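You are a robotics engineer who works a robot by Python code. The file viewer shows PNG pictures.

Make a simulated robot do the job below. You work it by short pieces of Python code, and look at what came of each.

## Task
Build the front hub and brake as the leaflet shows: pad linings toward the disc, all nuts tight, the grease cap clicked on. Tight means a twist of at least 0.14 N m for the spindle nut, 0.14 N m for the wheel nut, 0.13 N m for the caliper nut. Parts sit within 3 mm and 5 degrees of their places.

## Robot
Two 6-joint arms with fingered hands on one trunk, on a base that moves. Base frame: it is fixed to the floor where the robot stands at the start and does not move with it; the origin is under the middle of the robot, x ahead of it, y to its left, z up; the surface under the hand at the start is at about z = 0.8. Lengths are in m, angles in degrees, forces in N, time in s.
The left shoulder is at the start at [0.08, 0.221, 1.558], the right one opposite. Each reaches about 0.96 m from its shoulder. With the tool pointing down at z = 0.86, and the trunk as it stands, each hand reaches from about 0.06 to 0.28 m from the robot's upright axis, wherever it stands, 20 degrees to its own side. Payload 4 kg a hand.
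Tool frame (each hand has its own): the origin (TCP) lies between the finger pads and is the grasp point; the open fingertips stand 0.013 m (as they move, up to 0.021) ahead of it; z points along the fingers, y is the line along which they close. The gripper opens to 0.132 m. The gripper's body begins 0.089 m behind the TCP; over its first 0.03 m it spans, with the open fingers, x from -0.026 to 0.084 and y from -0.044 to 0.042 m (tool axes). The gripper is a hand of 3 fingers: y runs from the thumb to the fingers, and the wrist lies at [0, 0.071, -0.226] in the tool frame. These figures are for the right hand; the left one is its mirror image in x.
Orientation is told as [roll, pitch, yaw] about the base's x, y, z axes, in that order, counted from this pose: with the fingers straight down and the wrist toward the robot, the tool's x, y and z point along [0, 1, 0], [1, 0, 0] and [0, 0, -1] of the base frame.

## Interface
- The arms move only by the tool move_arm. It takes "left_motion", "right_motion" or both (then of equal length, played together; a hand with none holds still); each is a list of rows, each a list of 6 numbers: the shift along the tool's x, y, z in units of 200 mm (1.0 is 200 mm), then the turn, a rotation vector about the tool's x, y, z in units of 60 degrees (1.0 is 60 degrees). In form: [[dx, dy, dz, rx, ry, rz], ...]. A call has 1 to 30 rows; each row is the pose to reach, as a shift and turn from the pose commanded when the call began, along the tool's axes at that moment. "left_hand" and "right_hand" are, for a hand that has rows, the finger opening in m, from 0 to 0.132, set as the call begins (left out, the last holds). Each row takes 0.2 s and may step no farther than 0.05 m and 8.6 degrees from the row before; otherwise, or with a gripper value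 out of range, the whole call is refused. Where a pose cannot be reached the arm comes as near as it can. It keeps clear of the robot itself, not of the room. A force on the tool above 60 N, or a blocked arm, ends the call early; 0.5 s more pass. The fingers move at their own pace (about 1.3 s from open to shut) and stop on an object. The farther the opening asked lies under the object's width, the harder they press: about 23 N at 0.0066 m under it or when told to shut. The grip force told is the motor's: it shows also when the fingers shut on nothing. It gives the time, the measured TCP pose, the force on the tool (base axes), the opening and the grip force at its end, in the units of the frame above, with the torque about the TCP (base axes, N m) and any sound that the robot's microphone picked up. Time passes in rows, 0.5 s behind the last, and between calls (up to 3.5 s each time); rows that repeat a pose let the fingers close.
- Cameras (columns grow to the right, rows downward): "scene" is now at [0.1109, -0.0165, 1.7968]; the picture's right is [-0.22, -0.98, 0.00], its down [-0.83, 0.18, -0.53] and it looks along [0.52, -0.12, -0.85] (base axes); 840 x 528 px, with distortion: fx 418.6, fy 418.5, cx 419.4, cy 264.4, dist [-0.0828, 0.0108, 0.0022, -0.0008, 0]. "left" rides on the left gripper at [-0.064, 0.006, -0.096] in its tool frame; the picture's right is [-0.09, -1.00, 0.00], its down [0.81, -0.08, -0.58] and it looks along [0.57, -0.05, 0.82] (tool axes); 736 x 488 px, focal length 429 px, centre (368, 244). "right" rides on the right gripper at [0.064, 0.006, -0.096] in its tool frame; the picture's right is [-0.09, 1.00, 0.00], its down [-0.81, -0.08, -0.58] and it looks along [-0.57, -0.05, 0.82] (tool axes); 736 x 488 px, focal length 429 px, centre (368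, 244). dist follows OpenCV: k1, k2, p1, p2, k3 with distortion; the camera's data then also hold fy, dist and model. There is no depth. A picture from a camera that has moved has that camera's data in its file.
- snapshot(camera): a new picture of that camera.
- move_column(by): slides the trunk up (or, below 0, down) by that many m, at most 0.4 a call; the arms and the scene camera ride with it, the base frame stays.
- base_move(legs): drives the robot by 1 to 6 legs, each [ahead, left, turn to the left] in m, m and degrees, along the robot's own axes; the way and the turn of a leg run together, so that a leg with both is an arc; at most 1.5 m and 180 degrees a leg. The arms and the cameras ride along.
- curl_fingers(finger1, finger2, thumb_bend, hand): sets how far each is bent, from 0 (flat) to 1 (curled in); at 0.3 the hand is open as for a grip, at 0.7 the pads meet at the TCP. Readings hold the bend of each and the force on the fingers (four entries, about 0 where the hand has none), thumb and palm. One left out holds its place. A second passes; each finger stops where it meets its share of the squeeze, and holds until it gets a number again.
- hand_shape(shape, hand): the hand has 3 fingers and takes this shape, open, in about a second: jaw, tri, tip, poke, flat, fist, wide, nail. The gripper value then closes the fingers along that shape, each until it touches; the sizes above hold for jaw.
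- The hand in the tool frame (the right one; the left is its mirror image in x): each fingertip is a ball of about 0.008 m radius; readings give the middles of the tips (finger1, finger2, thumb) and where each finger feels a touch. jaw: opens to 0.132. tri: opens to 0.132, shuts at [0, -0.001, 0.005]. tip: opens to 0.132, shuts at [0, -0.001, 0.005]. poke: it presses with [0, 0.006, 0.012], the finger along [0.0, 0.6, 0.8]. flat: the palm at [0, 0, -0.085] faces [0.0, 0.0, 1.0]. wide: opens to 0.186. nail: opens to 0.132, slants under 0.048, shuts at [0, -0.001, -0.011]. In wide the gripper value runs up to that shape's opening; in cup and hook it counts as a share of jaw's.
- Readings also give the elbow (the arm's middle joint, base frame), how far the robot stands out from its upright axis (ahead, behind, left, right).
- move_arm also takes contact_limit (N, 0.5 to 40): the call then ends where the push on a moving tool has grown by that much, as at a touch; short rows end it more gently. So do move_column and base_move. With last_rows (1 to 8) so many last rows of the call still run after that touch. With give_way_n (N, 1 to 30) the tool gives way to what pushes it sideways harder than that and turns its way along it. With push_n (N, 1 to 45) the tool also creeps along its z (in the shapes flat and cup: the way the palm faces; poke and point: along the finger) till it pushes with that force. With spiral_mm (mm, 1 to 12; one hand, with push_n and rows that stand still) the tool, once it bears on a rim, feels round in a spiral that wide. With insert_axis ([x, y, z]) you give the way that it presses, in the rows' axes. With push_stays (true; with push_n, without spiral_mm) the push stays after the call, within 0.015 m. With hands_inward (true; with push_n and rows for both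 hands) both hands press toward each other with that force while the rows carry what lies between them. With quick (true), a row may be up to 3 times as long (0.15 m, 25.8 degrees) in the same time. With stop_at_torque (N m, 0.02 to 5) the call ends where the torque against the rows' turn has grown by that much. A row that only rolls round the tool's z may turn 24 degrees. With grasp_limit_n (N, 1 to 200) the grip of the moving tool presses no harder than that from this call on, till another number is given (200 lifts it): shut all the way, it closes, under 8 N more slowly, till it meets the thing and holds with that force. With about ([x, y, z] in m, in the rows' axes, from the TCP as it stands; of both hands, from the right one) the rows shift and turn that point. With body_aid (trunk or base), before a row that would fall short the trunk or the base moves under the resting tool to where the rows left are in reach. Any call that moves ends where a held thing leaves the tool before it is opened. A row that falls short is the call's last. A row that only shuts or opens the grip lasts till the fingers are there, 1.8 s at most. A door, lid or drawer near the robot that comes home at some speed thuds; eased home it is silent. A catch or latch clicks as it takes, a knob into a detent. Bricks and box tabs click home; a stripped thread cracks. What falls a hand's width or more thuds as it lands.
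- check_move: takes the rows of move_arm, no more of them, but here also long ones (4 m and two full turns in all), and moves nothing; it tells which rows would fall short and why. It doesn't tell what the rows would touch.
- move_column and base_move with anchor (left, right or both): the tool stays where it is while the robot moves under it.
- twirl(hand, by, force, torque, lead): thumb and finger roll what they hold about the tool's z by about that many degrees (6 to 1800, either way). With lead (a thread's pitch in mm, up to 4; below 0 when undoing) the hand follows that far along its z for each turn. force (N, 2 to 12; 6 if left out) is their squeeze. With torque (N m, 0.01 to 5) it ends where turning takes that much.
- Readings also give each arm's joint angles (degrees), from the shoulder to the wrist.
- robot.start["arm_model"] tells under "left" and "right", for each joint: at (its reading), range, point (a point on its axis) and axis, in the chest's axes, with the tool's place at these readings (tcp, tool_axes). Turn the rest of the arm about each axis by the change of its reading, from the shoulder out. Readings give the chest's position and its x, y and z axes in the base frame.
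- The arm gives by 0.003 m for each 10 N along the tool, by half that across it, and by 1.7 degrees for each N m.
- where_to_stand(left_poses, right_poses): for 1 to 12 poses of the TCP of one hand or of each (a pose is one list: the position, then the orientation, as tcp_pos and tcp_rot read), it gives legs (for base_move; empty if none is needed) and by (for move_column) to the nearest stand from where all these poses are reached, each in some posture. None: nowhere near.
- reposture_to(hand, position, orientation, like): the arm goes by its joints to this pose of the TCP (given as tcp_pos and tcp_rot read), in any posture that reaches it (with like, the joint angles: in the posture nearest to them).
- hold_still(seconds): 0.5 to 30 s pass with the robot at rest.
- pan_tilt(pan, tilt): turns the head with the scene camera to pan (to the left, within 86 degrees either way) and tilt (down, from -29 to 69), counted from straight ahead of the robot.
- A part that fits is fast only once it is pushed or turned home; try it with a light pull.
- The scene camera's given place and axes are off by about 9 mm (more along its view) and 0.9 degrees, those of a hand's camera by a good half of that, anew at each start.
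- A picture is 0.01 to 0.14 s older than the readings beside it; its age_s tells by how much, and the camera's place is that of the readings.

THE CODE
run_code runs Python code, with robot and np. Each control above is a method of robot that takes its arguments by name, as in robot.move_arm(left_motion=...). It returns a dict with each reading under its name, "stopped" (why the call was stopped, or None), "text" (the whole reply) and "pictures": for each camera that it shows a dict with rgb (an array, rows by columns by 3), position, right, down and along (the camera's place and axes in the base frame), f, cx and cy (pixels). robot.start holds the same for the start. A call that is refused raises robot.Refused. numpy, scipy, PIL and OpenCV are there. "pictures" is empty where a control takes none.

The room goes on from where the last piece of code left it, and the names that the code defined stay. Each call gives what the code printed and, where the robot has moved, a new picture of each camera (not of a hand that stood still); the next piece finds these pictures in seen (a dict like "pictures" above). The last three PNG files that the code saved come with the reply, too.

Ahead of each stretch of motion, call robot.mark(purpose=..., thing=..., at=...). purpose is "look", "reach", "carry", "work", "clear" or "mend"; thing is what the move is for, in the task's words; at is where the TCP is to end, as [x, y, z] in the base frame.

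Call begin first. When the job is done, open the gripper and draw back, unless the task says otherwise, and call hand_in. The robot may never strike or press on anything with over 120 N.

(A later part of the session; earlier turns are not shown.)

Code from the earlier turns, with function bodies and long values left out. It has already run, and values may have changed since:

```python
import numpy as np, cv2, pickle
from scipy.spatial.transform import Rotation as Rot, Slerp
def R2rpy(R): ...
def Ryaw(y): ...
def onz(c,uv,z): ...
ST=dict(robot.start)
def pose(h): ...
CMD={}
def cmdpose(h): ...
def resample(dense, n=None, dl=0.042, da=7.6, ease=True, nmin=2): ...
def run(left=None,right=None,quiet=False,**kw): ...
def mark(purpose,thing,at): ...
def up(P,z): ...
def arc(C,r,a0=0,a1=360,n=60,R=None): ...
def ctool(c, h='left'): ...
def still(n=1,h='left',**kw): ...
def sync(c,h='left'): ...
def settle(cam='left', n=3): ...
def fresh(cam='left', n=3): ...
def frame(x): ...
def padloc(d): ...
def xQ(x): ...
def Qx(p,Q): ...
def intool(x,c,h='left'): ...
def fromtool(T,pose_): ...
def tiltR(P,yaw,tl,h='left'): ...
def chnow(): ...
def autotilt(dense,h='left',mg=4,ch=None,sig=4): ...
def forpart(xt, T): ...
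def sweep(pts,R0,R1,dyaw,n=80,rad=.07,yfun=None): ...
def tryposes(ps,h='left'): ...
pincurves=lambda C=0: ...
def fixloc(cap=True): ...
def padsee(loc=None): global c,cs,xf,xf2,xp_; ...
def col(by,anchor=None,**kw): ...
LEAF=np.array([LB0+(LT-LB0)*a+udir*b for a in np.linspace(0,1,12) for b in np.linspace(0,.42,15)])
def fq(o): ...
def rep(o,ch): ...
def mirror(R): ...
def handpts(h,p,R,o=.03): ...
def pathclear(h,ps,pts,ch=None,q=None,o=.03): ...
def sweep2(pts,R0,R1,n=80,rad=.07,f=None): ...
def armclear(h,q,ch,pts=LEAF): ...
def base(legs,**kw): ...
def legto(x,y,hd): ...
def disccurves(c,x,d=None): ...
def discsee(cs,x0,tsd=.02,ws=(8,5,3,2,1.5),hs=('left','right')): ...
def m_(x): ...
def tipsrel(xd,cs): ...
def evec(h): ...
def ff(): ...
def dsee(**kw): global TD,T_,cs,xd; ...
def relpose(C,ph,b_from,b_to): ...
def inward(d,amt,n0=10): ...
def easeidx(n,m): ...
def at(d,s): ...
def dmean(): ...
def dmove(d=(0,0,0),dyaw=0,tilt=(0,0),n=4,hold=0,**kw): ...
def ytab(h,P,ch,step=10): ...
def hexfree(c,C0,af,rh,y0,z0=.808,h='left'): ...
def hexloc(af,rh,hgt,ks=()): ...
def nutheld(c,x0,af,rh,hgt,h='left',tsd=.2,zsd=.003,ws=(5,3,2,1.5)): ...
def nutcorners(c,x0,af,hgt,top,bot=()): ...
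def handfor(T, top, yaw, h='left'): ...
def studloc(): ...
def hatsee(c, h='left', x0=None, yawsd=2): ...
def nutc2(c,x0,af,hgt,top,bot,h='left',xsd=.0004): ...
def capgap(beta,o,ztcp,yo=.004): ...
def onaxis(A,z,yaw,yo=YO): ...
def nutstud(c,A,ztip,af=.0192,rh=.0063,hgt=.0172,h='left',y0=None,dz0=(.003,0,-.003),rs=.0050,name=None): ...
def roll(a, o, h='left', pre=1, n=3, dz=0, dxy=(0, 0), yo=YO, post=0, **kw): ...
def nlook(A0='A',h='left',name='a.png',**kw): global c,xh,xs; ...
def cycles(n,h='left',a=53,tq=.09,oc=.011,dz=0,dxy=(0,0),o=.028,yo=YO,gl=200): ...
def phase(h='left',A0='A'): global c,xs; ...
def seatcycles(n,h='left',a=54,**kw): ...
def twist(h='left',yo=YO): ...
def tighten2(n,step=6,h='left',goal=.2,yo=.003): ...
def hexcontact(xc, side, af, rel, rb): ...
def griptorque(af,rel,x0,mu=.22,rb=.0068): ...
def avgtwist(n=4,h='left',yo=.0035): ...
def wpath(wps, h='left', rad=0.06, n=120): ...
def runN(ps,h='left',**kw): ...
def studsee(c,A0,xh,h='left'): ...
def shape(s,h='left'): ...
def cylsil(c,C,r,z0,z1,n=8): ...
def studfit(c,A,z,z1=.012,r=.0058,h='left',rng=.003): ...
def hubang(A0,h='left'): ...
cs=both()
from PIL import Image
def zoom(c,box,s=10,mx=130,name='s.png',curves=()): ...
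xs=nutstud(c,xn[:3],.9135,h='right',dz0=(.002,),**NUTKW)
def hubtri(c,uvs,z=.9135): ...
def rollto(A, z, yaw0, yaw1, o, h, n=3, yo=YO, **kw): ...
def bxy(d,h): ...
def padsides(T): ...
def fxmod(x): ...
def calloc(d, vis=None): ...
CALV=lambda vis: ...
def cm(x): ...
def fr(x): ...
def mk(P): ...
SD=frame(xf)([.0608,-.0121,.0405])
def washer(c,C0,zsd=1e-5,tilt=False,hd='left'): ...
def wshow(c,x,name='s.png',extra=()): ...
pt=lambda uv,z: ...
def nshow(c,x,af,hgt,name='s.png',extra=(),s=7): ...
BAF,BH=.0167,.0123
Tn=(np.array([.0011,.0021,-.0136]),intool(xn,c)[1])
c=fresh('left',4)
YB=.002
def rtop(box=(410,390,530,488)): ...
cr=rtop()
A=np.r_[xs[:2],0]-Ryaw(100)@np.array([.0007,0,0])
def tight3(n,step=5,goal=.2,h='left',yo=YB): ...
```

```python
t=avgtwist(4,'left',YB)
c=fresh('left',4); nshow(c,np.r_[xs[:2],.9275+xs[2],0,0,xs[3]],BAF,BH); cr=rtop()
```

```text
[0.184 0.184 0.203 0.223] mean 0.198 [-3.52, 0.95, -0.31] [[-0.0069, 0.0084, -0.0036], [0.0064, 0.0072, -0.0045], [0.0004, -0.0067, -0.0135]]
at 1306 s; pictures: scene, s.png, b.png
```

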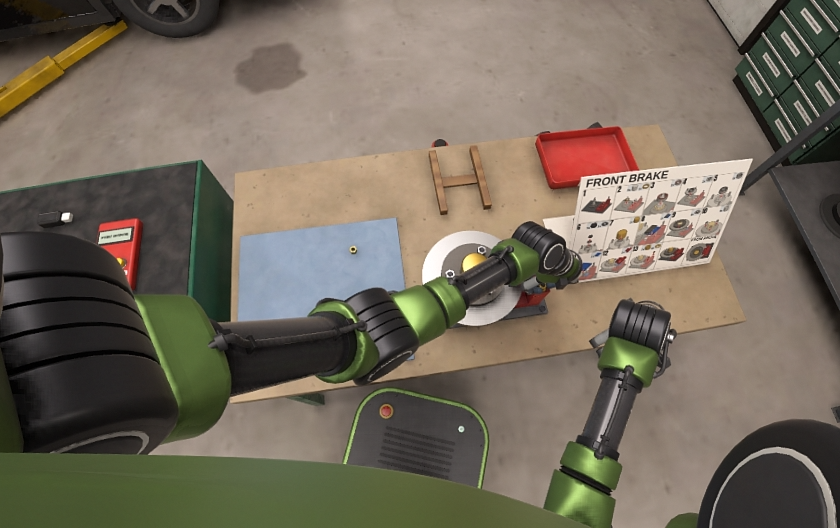

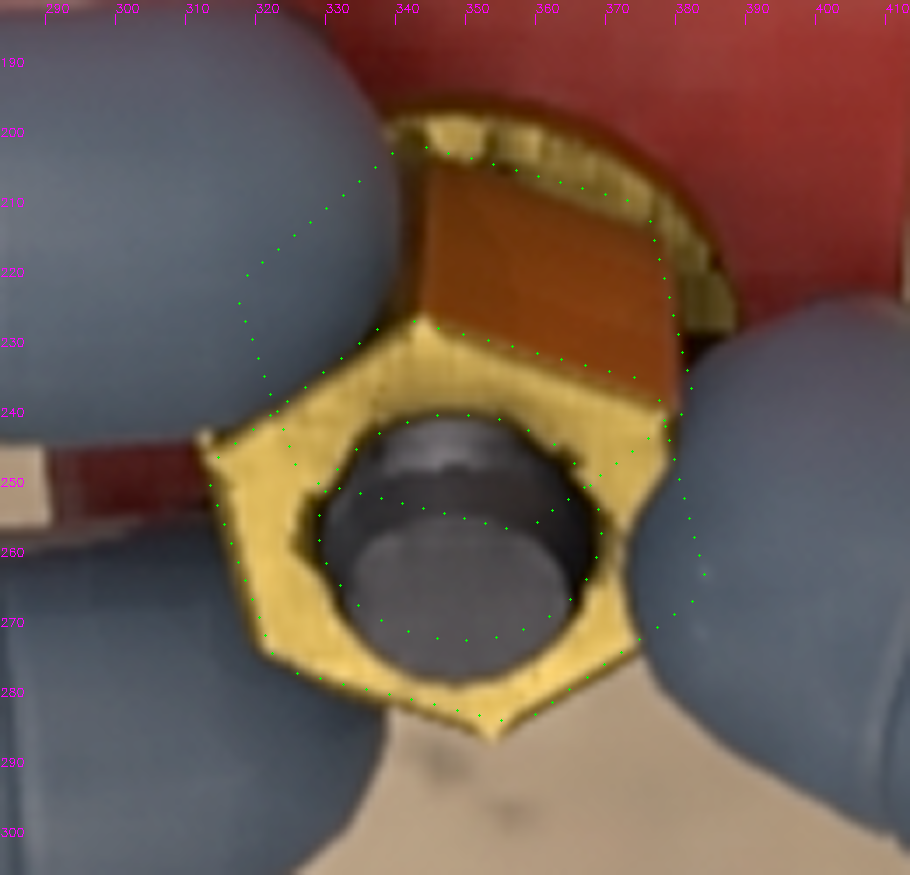

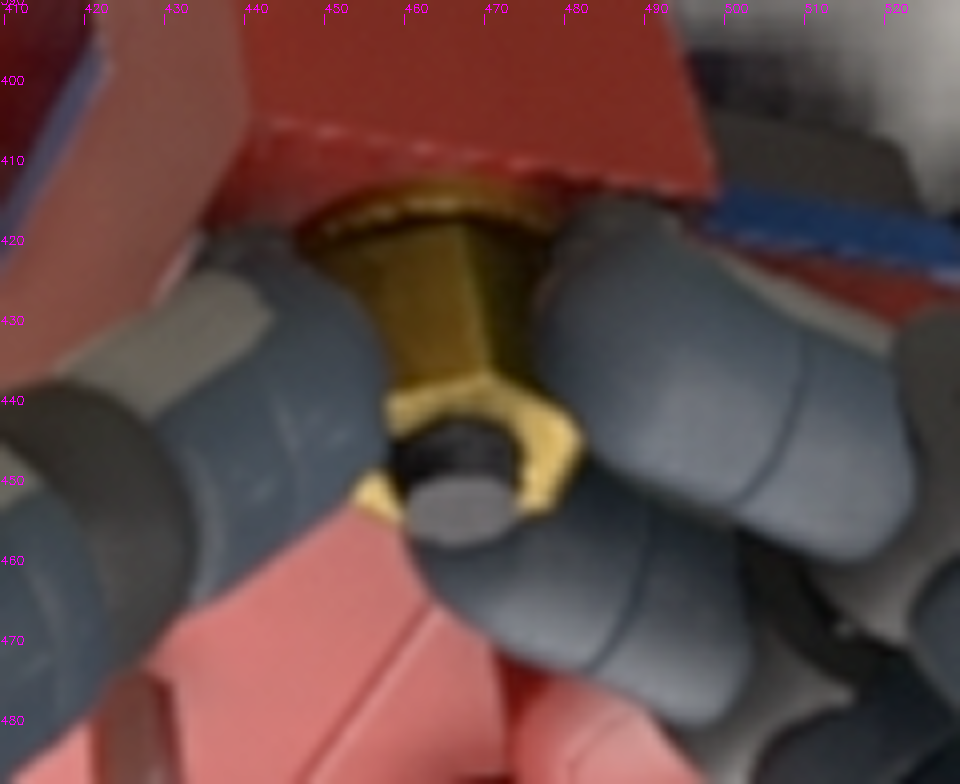

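```python
B1=np.array([.900,-.014,.8204]); CMD['left']=None; p,R=cmdpose('left'); DZC=-.095
dn=wpath([(p+[0,0,.012],93),(p+[0,.01,.05],92),([.83,-.3,.972],86),([.885,-.09,.955],77),(up(B1,.838-DZC),75)],rad=.04)
ps=[(p,R)]*2+[(p+np.array([0,0,.005]),R)]+resample(dn); ok=tryposes(ps,'left'); print(np.round([q[0] for q in ps],3).tolist())
ch=chnow(); ch2=(ch[0]+[0,0,DZC],ch[1]); print(ytab('left',up(B1,.806),ch2),ytab('left',up(SD,.909),ch2),ytab('left',up(SD,.935),ch2),sep='\n')
for y in(50,60,80,105,115): print(y,pathclear('left',[(up(SD,.912),Ryaw(y))],LEAF,ch=ch2,q=np.array([-33,25,0,60,25,-50,y+35.]),o=.023))
```

```text
16 {'err': np.float64(0.0), 'margin': np.float64(16.0), 'jump': np.float64(8.6), 'elbow': 55, 'q': array([ 16.,   9.,   0.,  78.,  38., -99.,  75.])} every row is in reach left fingertips at the last pose, as now bent (base frame): [[0.918, -0.006, 0.943], [0.894, 0.0, 0.943], [0.899, -0.027, 0.945]]
[[0.763, -0.46, 0.91], [0.763, -0.46, 0.91], [0.763, -0.46, 0.915], [0.764, -0.452, 0.943], [0.777, -0.419, 0.962], [0.794, -0.38, 0.965], [0.811, -0.342, 0.969], [0.827, -0.304, 0.971], [0.84, -0.264, 0.969], [0.85, -0.223, 0.966], [0.861, -0.183, 0.962], [0.871, -0.142, 0.959], [0.882, -0.102, 0.955], [0.891, -0.062, 0.947], [0.897, -0.03, 0.938], [0.9, -0.014, 0.933]]
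##############.......##############. az -7 d 0.42
####s.................s########.#### az -50 d 0.63
#####s...............s#########.#### az -50 d 0.63
50 arm 0.055 hand 0.025 margin 33 err 0.0 q [-30, 44, 35, 41, -80, 85]
60 arm 0.056 hand 0.036 margin 39 err 0.0 q [-30, 40, 42, 40, -76, 95]
80 arm 0.058 hand 0.038 margin 49 err 0.0 q [-31, 34, 53, 36, -66, 116]
105 arm 0.058 hand 0.037 margin 27 err 0.0 q [-33, 30, 60, 22, -56, 145]
115 arm 0.058 hand 0.040 margin 14 err 0.0 q [-34, 29, 62, 14, -53, 158]
at 1306 s; pictures: scene
```

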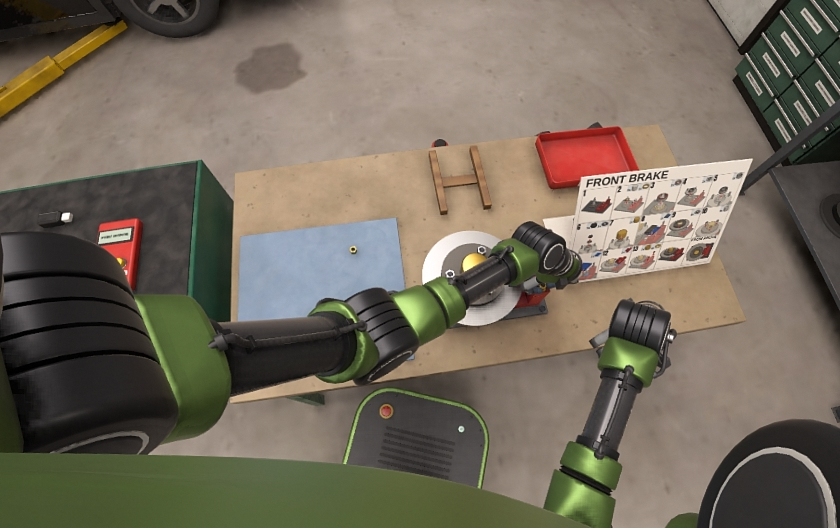

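```python
mark('clear','caliper nut',p+[0,0,.005])
r=run(left=ps[:3],left_hand=.027)
mark('reach','caliper nut',up(B1,.806))
r=run(left=ps[3:])
r=col(DZC)
CMD['left']=None; CMD['right']=None
settle('left'); c=fresh('left',4); cs['left']=c
best=None
for y0 in(55,65,75,85,95,105):
    x=hexfree(c,B1,BAF,.0053,y0)
```

```text
t=1307.5 stopped=None
 left pos [0.7628, -0.4609, 0.9142] rot [-0.2, 0.6, 92.6] F [0.0, -0.2, 0.1] T [0.03, 0.03, 0.03] open 0.0271 grip 0.1
 left joints allow a turn about the tool's z of: [60.0, -20.0]
!! off from commanded left [ 0.003  -0.001  -0.0018] 0.5746986354586173
t=1311.3 stopped=None
 left pos [0.903, -0.015, 0.9312] rot [0.1, 0.4, 74.6] F [0.6, -0.7, 0.6] T [0.03, 0.0, -0.04] open 0.0274 grip 0.1
 left joints allow a turn about the tool's z of: [30.0, -90.0]
t=1313.0 stopped=None
 left pos [0.9009, -0.0154, 0.837] rot [0.0, 0.5, 74.6] F [0.1, -0.3, -0.5] T [-0.02, 0.0, -0.01] open 0.0274 grip 0.1
 right pos [0.6299, -0.5703, 0.8774] rot [0.2, 0.0, 118.0] F [-0.8, -0.2, 0.1] T [-0.01, 0.01, -0.02] open 0.0264 grip 0.2
[0.3554, -0.161, 1.4827]
[ 0.9002 -0.0139  0.8206 64.6157  0.0161  0.0054] inl 92/110 med 0.21 [0.0012 0.0009 0.0178]
[ 0.9002 -0.0139  0.8206 64.6398  0.0161  0.0054] inl 90/110 med 0.21 [0.0012 0.0009 0.0178]
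[ 0.9002 -0.0139  0.8206 64.6101  0.0161  0.0054] inl 92/110 med 0.21 [0.0012 0.0009 0.0178]
[ 0.9002 -0.0139  0.8206 64.6187  0.0161  0.0054] inl 91/110 med 0.21 [0.0012 0.0009 0.0178]
[ 0.9003 -0.0138  0.8208 87.3516  0.0161  0.0054] inl 48/96 med 0.70 [0.0011 0.0009 0.0176]
[  0.9002  -0.0139   0.8206 124.6815   0.0161   0.0054] inl 93/120 med 0.25 [0.0012 0.0009 0.0178]
at 1313 s; pictures: scene, right, left
```

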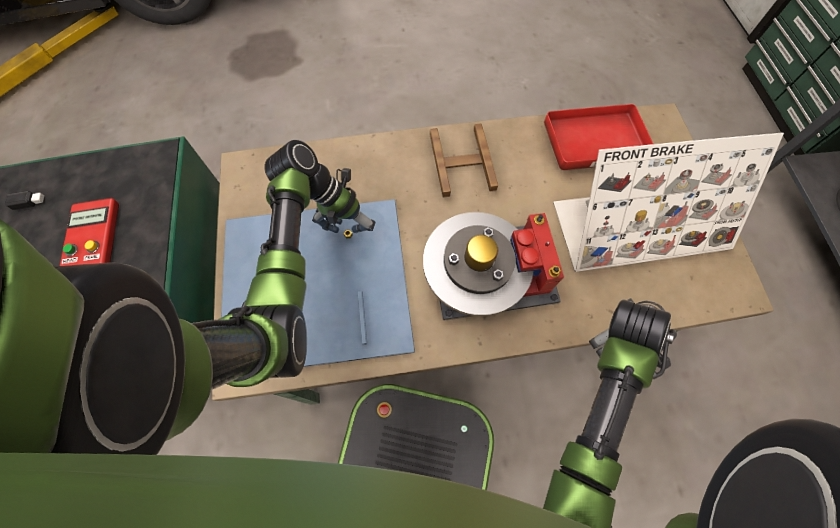

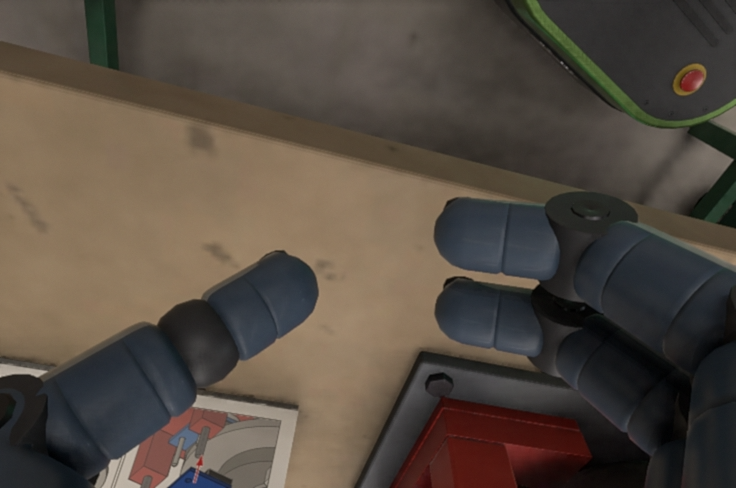

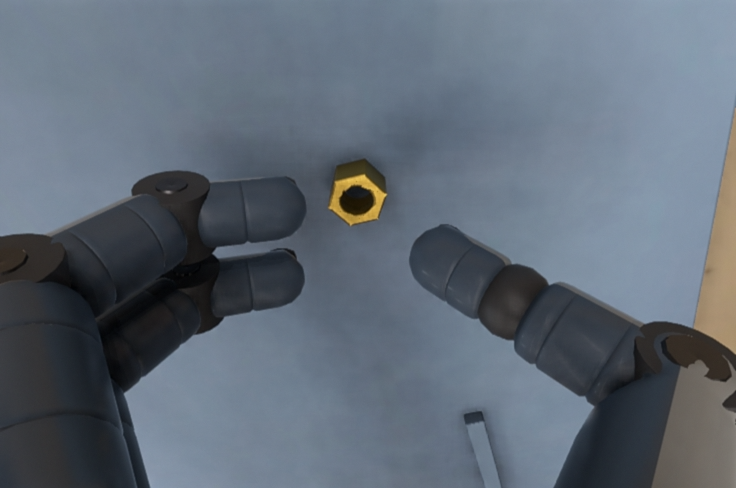

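```python
xb=np.r_[.9002,-.0139,.8206,64.6]; sync(c,'left'); p,R=cmdpose('left'); P=up(xb[:3],.8083)-Ryaw(xb[3])@np.array([.0005,.0018,0]); y0=R2rpy(R)[2]
r=run(left=[(np.r_[(p+(P-p)*a)[:2],p[2]+(P[2]-p[2])*b],Ryaw(y0+(xb[3]-y0)*a)) for a,b in((.5,.25),(.9,.6),(1,.88),(1,1))])
r=still(4,push_n=3); print(r.get('left_touch'))
settle('left'); c=fresh('left',3); xb=hexfree(c,xb[:3],BAF,.0053,xb[3])
```

```text
t=1314.2 stopped=None
 left pos [0.8998, -0.0161, 0.8081] rot [0.2, -0.1, 64.6] F [0.7, 0.6, 0.0] T [-0.01, -0.01, -0.01] open 0.0274 grip 0.1
 left joints allow a turn about the tool's z of: [40.0, -100.0]
t=1315.3 stopped=None
 left pos [0.9001, -0.0161, 0.8062] rot [0.1, 0.0, 64.6] F [-0.2, -1.8, 4.8] T [-0.07, 0.02, 0.03] open 0.0278 grip 0.0
 left_mean force: [-0.17, -0.28, 1.85]
 left_touch: [-, -, [-0.0009, -0.0207, -0.0015]]
 right_mean force: [-0.05, -0.03, 0.05]
 left joints allow a turn about the tool's z of: [40.0, -100.0]
[None, None, [-0.0009, -0.0207, -0.0015]]
[ 0.8997 -0.0142  0.8199 64.3074  0.0167  0.0055] inl 92/110 med 0.36 [ 0.0008  0.0022 -0.0131]
at 1315 s; pictures: scene, left
```

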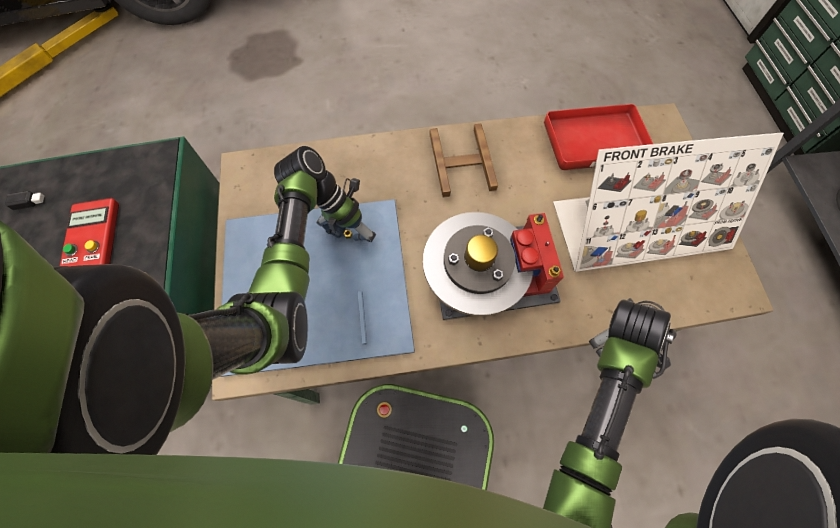

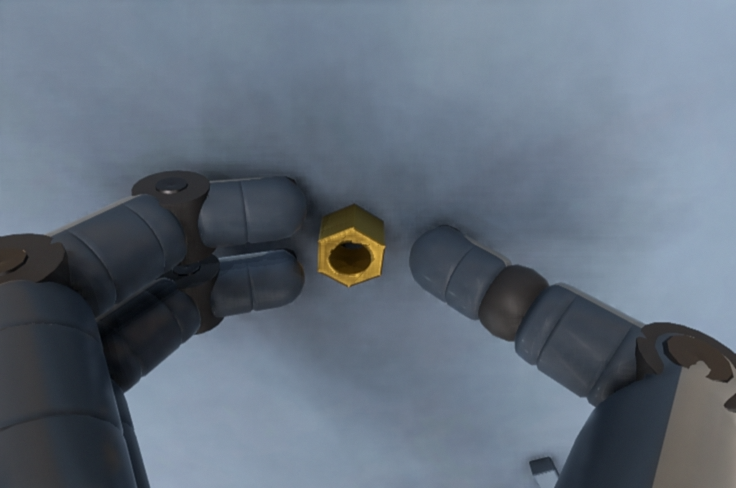

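```python
CMD['left']=None; mark('work','caliper nut',pose('left')[0])
r=run(left=[cmdpose('left')]*5,left_hand=0,grasp_limit_n=5,push_n=3); print(r.get('left_touch'),r['left_fingertips'],r['left_finger forces'])
tc=r.get('left_touch')
if tc and all(t is not None for t in tc) and .008<r['left_opening']<.013:
    CMD['left']=None; p,R=cmdpose('left'); mark('carry','caliper nut',up(SD,.915))
    dn=wpath([(p+[0,0,.016],64.6),(up(p,.829)+[-.002,-.015,0],66),([.892,-.10,.836],75)],rad=.02)
    ps=[(p+np.array([0,0,d]),R) for d in(.004,.010)]+resample(dn,dl=.02)
    r=run(left=ps); print(r.get('left_touch'),r['left_fingertips'],r['left_finger forces'])
    settle('left'); c=fresh('left',4); cs['left']=c
    xn=nutheld(c,fromtool(Tn,ctool(c,'left')),BAF,.0053,BH,zsd=.001,tsd=.05); nshow(c,xn,BAF,BH)
```

```text
t=1317.4 stopped=None
 left pos [0.8999, -0.0147, 0.8057] rot [0.1, -0.1, 64.6] F [0.8, 0.0, 4.2] T [0.0, -0.02, 0.0] open 0.0090 grip 4.5
 left_mean force: [0.12, -0.39, 2.35]
 left_touch: [[-0.0067, 0.0066, -0.0069], [0.0056, 0.0083, -0.0068], [-0.0013, -0.0079, -0.0089]]
 right_mean force: [0.11, 0.06, -0.12]
 left joints allow a turn about the tool's z of: [40.0, -100.0]
[[-0.0067, 0.0066, -0.0069], [0.0056, 0.0083, -0.0068], [-0.0013, -0.0079, -0.0089]] [[-0.0123, 0.0119, -0.0108], [0.0122, 0.0121, -0.0096], [0.0003, -0.0141, -0.0124]] [3.4, 3.2, 0.0, 0.0, 6.8, 0.1]
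t=1319.3 stopped=None
 left pos [0.8914, -0.1017, 0.8347] rot [0.2, -0.3, 75.0] F [-0.5, 0.4, 0.2] T [0.02, -0.02, 0.0] open 0.0087 grip 5.2
 left_touch: [[-0.0069, 0.0083, -0.0083], [0.006, 0.0084, -0.0081], [-0.0006, -0.0066, -0.0116]]
 left joints allow a turn about the tool's z of: [50.0, -80.0]
[[-0.0069, 0.0083, -0.0083], [0.006, 0.0084, -0.0081], [-0.0006, -0.0066, -0.0116]] [[-0.0123, 0.0119, -0.0108], [0.0122, 0.0121, -0.0096], [0.0003, -0.0141, -0.0124]] [3.0, 2.9, 0.1, 0.0, 4.2, 0.1]
nut [ 0.8902 -0.0999  0.8477] [-3.8251  0.9873] 75.4 inl 68/95 med 0.34 top in tool [ 0.0014  0.0026 -0.0123] lean x,y [0.3 4.3] yaw rel 0.4
at 1319 s; pictures: scene, left, s.png
```

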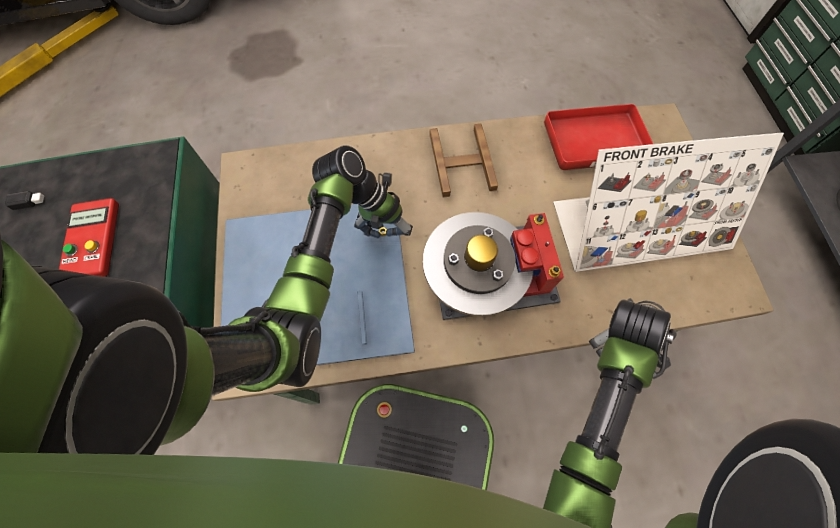

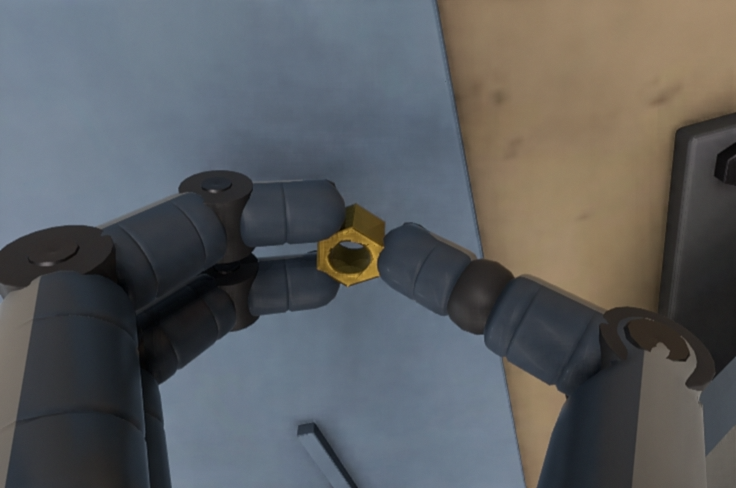

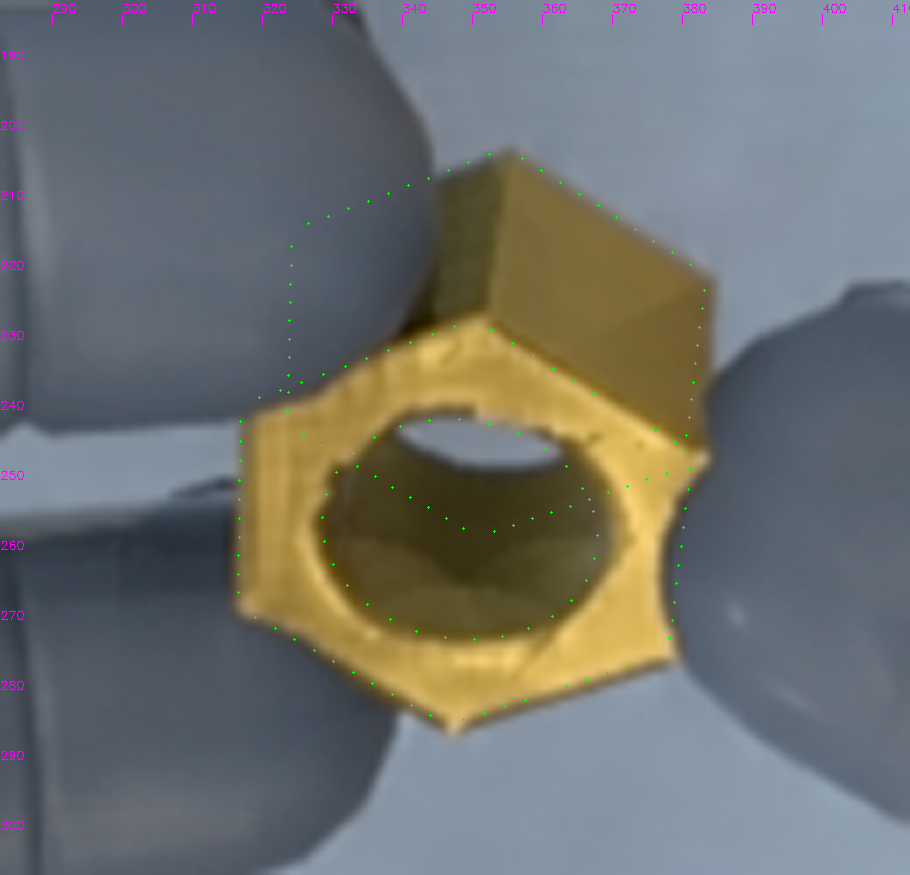

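```python
Tn=(np.array([.0007,.0026,-.0135]),intool(xn,c)[1]); sync(c,'left'); p,R=cmdpose('left'); yD=106
SDl=np.r_[.8833,-.4420,.9275]; Ph,Rh=handfor(Tn,up(SDl,.9275+BH+.008),yD); El=Rot.from_matrix(Ryaw(yD).T@Rh).as_rotvec(); print(Ph,R2rpy(Rh))
dn=wpath([(p,75),([.89,-.16,.88],81),([.887,-.24,.92],89),([.886,-.33,.936],98),(up(Ph,.94)+[0,.02,0],yD),(Ph,yD)],rad=.04)
dn=[(P,Rk@Rot.from_rotvec(El*min(1,i/60)).as_matrix()) for i,(P,Rk) in enumerate(dn)]
ps=resample(dn,dl=.021); ok=tryposes(ps+[(up(Ph,.912),Rh)],'left'); print(pathclear('left',ps,LEAF,o=.02))
if ok:
    r=run(left=ps); print(r.get('left_touch'),r['left_finger forces'])
    settle('left'); c=fresh('left',5); cs['left']=c; p,R=ctool(c,'left')
    xn=fromtool(Tn,(p,R)); nb=frame(xn)([0,0,-BH]); print(xn,nb)
    zoom(c,(300,150,410,295),7,mx=200,curves=[frame(xn)(P) for P in hexloc(BAF,.0053,BH,range(6))]+[arc(up(nb,.9122),.0048,n=20),arc(up(nb,.9258),.0048,n=30)])
```

```text
[ 0.8844 -0.4433  0.9341] [  0.2565  -4.2996 105.9904]
20 {'err': np.float64(0.0), 'margin': np.float64(22.6), 'jump': np.float64(4.6), 'elbow': 55, 'q': array([-34.,  33.,   0.,  55.,  18., -57., 148.])} every row is in reach left fingertips at the last pose, as now bent (base frame): [[0.894, -0.427, 0.925], [0.871, -0.433, 0.924], [0.89, -0.455, 0.925]]
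arm 0.053 hand 0.033 margin 23 err 0.0 q [-34, 33, 59, 18, -61, 149]
!! off from commanded left [0.0014 0.0044 0.0011] 0.20462172911057536
t=1324.3 stopped=None
 left pos [0.8858, -0.4389, 0.9352] rot [0.3, -4.1, 106.0] F [-0.3, -0.6, -0.5] T [0.01, 0.0, 0.01] open 0.0086 grip 5.0
 left_touch: [[-0.0062, 0.008, -0.0081], [0.0059, 0.0082, -0.0079], [0.0004, -0.0063, -0.0131]]
 left joints allow a turn about the tool's z of: [70.0, -10.0]
[[-0.0062, 0.008, -0.0081], [0.0059, 0.0082, -0.0079], [0.0004, -0.0063, -0.0131]] [2.7, 2.9, 0.0, 0.0, 4.0, 0.1]
[  0.8844  -0.4391   0.9491  -0.0013  -0.0023 106.3588] [ 0.8844 -0.4391  0.9368]
at 1324 s; pictures: scene, left, s.png
```

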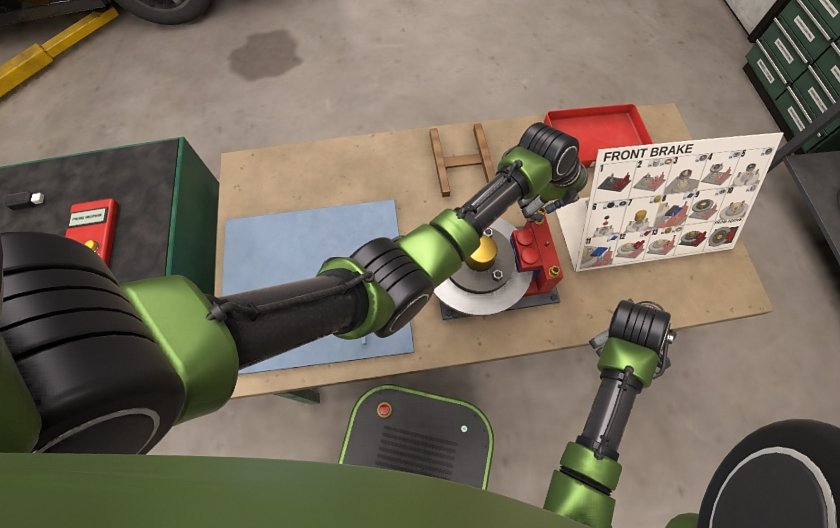

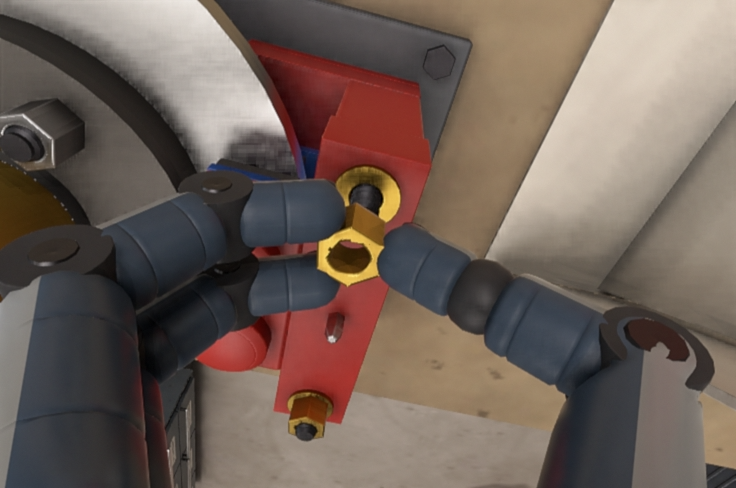

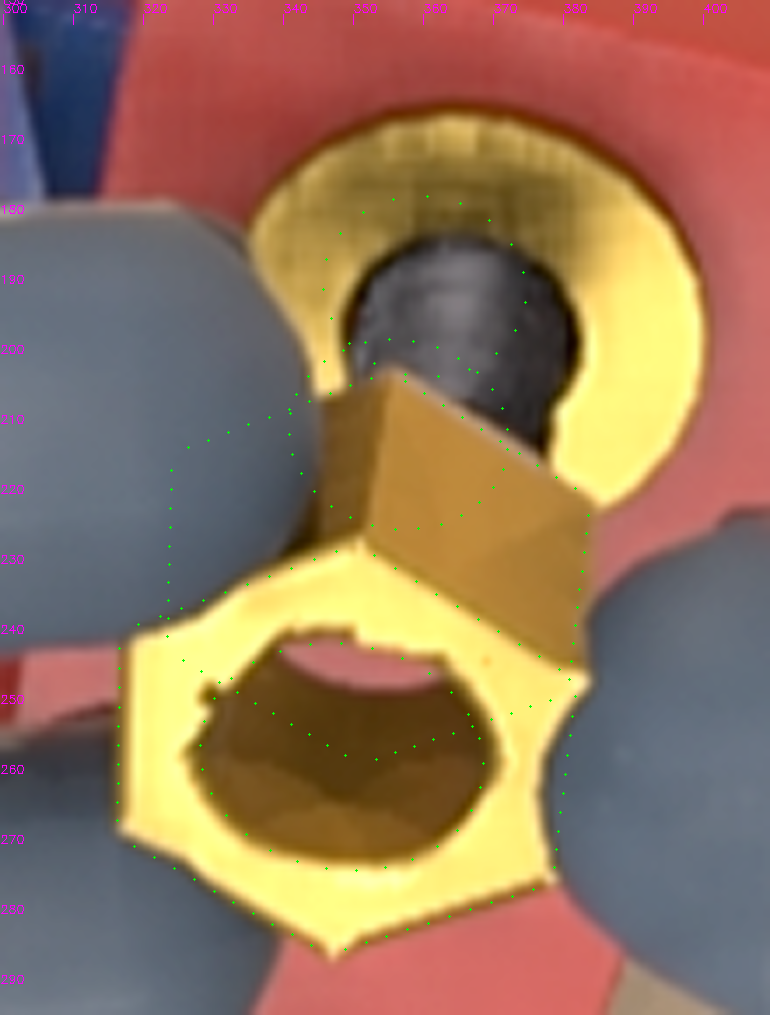

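```python
xwD=washer(c,np.r_[.883,-.4415,.912]); Sx=np.ravel(onz(c,np.array([364.7,198.3]),.9122)); print(R.T@(Sx-up(nb,.9122)))
sync(c,'left'); p,R=cmdpose('left'); d=(Sx-nb)*[.85,.85,0]
r=run(left=[(p+d*s+np.array([0,0,-.005*s]),R) for s in(.5,.9,1)])
settle('left'); c=fresh('left',5); cs['left']=c; p,R=ctool(c,'left')
xn=fromtool(Tn,(p,R)); nb=frame(xn)([0,0,-BH]); print(xn,nb)
zoom(c,(300,150,410,295),7,mx=200,curves=[frame(xn)(P) for P in hexloc(BAF,.0053,BH,range(6))]+[arc(up(nb,.9122),.0056,n=30),arc(up(nb,.9122),.0114,n=40)])
```

```text
part [ 0.8825 -0.4418  0.912 ] [-0.  0.] inl 68/73 med 0.20 in tool [ 0.0032 -0.0022  0.0234]
[ 0.0027 -0.0017 -0.0001]
t=1325.2 stopped=None
 left pos [0.8847, -0.4422, 0.93] rot [0.2, -4.2, 105.9] F [0.0, 0.2, 0.1] T [0.01, 0.02, -0.05] open 0.0086 grip 5.2
 left_touch: [[-0.006, 0.0087, -0.0085], [0.0063, 0.0084, -0.0079], [0.0, -0.0062, -0.0117]]
 left joints allow a turn about the tool's z of: [70.0, -10.0]
[  0.883   -0.4413   0.9435  -0.0001  -0.0013 106.4403] [ 0.883  -0.4413  0.9312]
at 1325 s; pictures: scene, left, s.png
```

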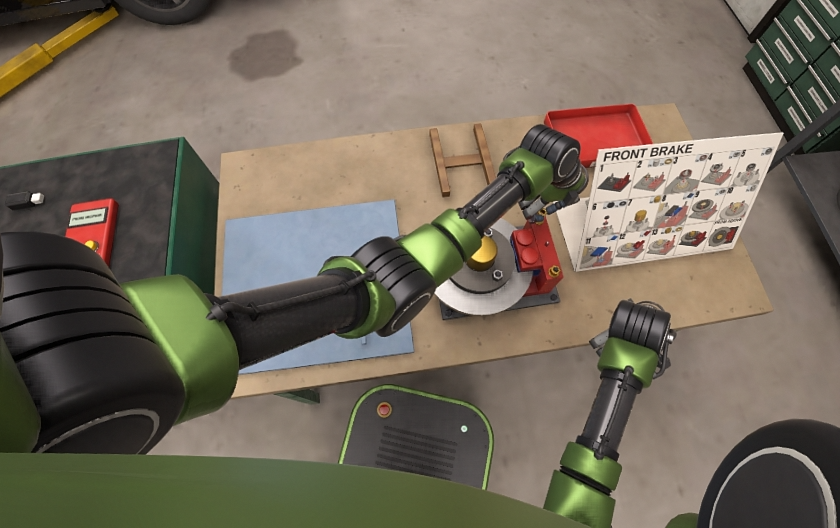

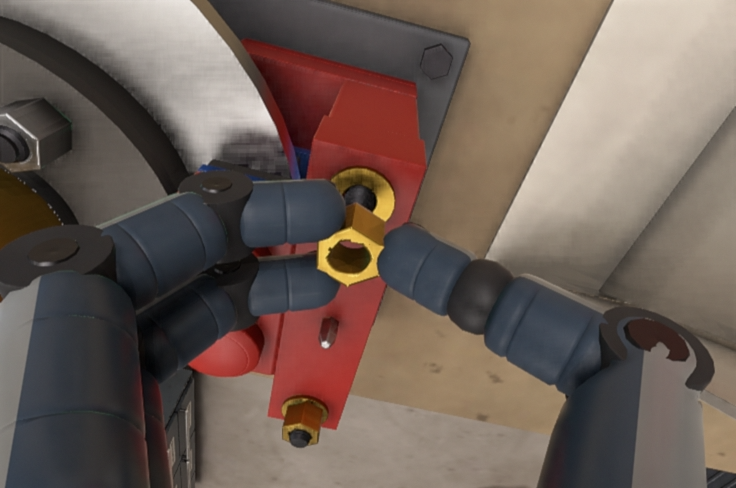

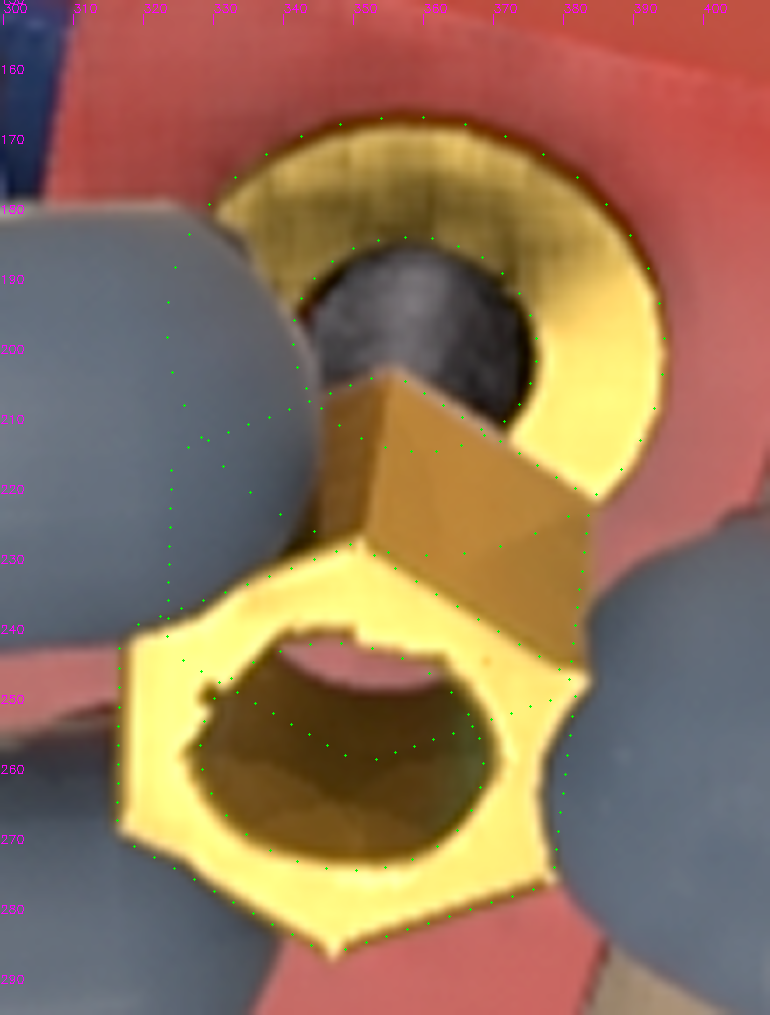

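```python
p,R=cmdpose('left'); d=R@np.array([.0002,.0001,0]); d[2]=0
mark('carry','caliper nut',p+d+[0,0,-.014])
r=run(left=[(p+d+np.array([0,0,-z]),R) for z in(.002,.004,.006,.009,.012,.015,.017)],contact_limit=2.5); print(r.get('left_touch'))
settle('left'); c=fresh('left',4); cs['left']=c
xn=nutheld(c,fromtool(Tn,ctool(c,'left')),BAF,.0053,BH,zsd=.001,tsd=.03); nshow(c,xn,BAF,BH)
```

```text
t=1327.2 stopped=stopped in row 7 (left hand): the force on the tool changed by as much as was asked; the commanded pose now lies on the row's line, as far along as the tool got
 left pos [0.8839, -0.442, 0.916] rot [0.2, -4.3, 106.0] F [-2.7, -0.3, 0.1] T [-0.01, -0.01, 0.02] open 0.0082 grip 5.0
 left_touch: [[-0.0064, 0.007, -0.008], [0.0076, 0.0087, -0.0062], [-0.0005, -0.0074, -0.0106]]
 left joints allow a turn about the tool's z of: [60.0, -10.0]
 stopped in row 7 (left hand): the force on the tool changed by as much as was asked; the commanded pose now lies on the row's line, as far along as the tool got
[[-0.0064, 0.007, -0.008], [0.0076, 0.0087, -0.0062], [-0.0005, -0.0074, -0.0106]]
nut [ 0.8807 -0.4411  0.9287] [-0.0799 -1.7771] 105.1 inl 65/100 med 0.35 top in tool [ 0.0014  0.0025 -0.0131] lean x,y [1.9 4.9] yaw rel -0.9
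at 1327 s; pictures: scene, left, s.png
```

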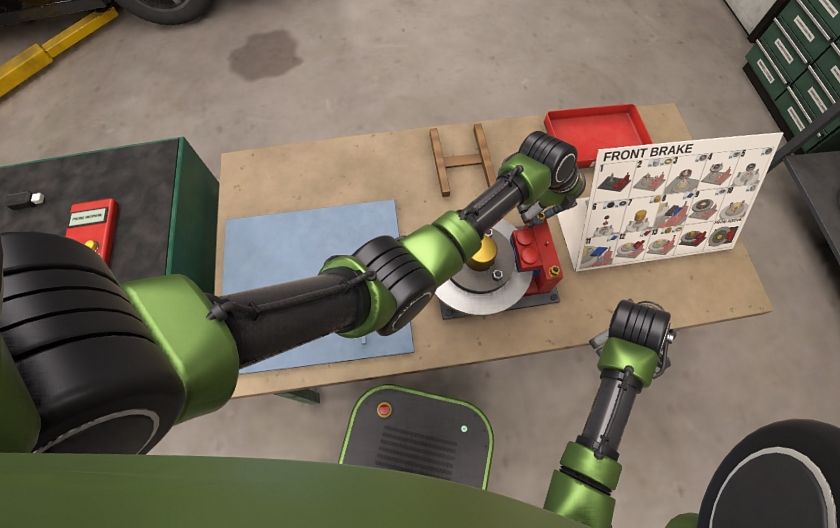

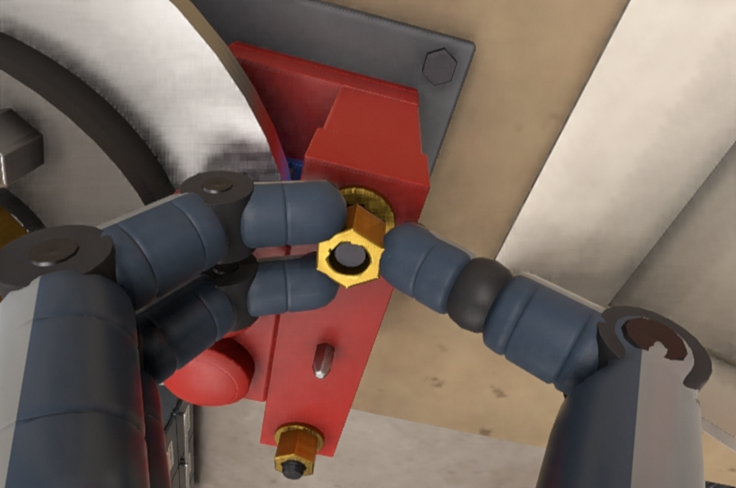

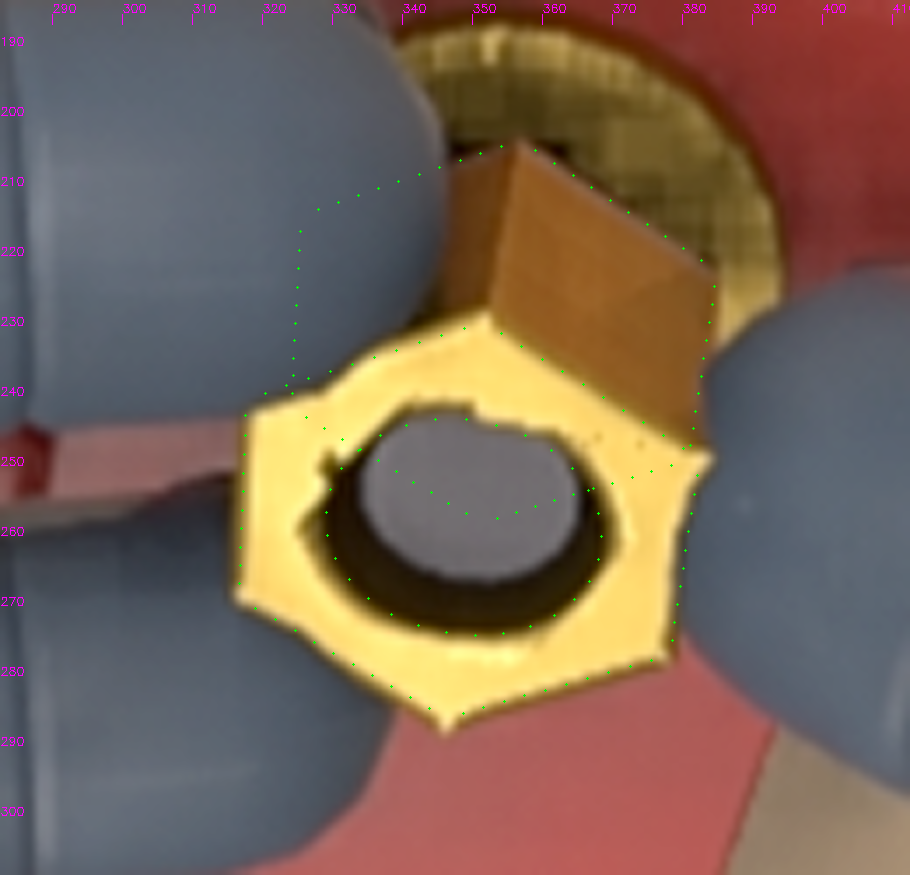

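```python
sync(c,'left'); A=frame(xn)([0,0,-.004]); p,R=cmdpose('left')
mark('work','caliper nut',p)
ps=[]
for a in np.linspace(0,-48,7)[1:]:
    Q=Rot.from_euler('z',a,degrees=True).as_matrix(); ps.append((A+Q@(p-A),Q@R))
ok=tryposes(ps,'left'); print(pathclear('left',ps,LEAF,o=.02)); ok&=tryposes([onaxis(A,z,y,YB) for z in(.9135,.909) for y in(112,85,57,85)],'left')
if ok:
    r=run(left=ps); print(r.get('left_touch'))
    ZREL=.012; DZ0=.0015; f=phase('left')
    sync(c,'left'); A=np.r_[xs[:2],0]
    r=rollto(A,.9132,58,112,.023,'left',yo=YB)
    r=roll(55,.0065,'left',pre=1,grasp_limit_n=200,stop_at_torque=.09,yo=YB); print(r.get('left_touch'))
    ZREL=.014; f=phase('left')
    r=cycles(2,'left',a=55,oc=.0065,dz=.0002,o=.023,yo=YB); f=phase('left')
    Image.fromarray(c['rgb'].astype('uint8')).save('r.png')
```

```text
6 {'err': np.float64(0.0), 'margin': np.float64(33.2), 'jump': np.float64(9.9), 'elbow': 42, 'q': array([-32.,  41.,   0.,  42.,  36., -77.,  97.])} every row is in reach left fingertips at the last pose, as now bent (base frame): [[0.898, -0.441, 0.928], [0.878, -0.428, 0.928], [0.874, -0.456, 0.928]]
arm 0.052 hand 0.024 margin 33 err 0.0 q [-32, 41, 42, 36, -77, 97]
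8 {'err': np.float64(0.0), 'margin': np.float64(17.5), 'jump': np.float64(33.1), 'elbow': 41, 'q': array([-32.,  33.,   0.,  54.,  34., -63., 121.])} every row is in reach left fingertips at the last pose, as now bent (base frame): [[0.895, -0.433, 0.921], [0.871, -0.431, 0.921], [0.881, -0.458, 0.922]]
t=1329.0 stopped=None
 left pos [0.8815, -0.4422, 0.9163] rot [0.1, -4.0, 57.9] F [-1.2, 3.3, -2.1] T [-0.04, 0.0, 0.03] open 0.0088 grip 4.9
 left_touch: [[-0.0059, 0.0076, -0.0079], [0.0068, 0.0081, -0.0063], [-0.0007, -0.0059, -0.0121]]
 left joints allow a turn about the tool's z of: [20.0, -60.0]
[[-0.0059, 0.0076, -0.0079], [0.0068, 0.0081, -0.0063], [-0.0007, -0.0059, -0.0121]]
nut top - stud tip 0.0020 flat 58.0 (rel 0.1) top in tool [ 0.0001  0.0031 -0.0138] inl 59/82 med 0.22
t=1330.6 [0.8843, -0.4454, 0.9134] [0.2, 0.1, 112.3] [0.0, -0.2, -0.4] 0.0232 None
t=1332.8 [0.8815, -0.4433, 0.9132] yaw 57.2 F [-2.9, 0.6, 0.4] Tz -0.006 o 0.0088 g 10.2  
[[-0.0066, 0.0078, -0.0111], [0.0068, 0.0087, -0.0115], [0.0014, -0.0058, -0.0134]]
nut top - stud tip 0.0018 flat 2.1 (rel 4.8) top in tool [ 0.0003  0.0033 -0.0159] inl 56/75 med 0.26
t=1335.2 [0.8846, -0.4448, 0.9131] yaw 112.4 F [0.4, 1.0, 0.5] Tz -0.038 o 0.0235 g 0.0  
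t=1337.2 [0.8817, -0.4431, 0.9137] yaw 57.2 F [-2.8, -0.8, -0.5] Tz 0.006 o 0.0081 g 8.5  
t=1339.6 [0.8852, -0.4429, 0.9125] yaw 112.1 F [0.3, 0.6, -0.7] Tz -0.009 o 0.0234 g 0.1  
t=1341.6 [0.881, -0.4437, 0.9129] yaw 57.4 F [-1.1, -1.0, -0.2] Tz 0.029 o 0.0089 g 7.1  
nut top - stud tip 0.0015 flat 4.3 (rel 6.9) top in tool [ 0.0006  0.0035 -0.0155] inl 55/75 med 0.47
at 1342 s; pictures: scene, left, r.png
```

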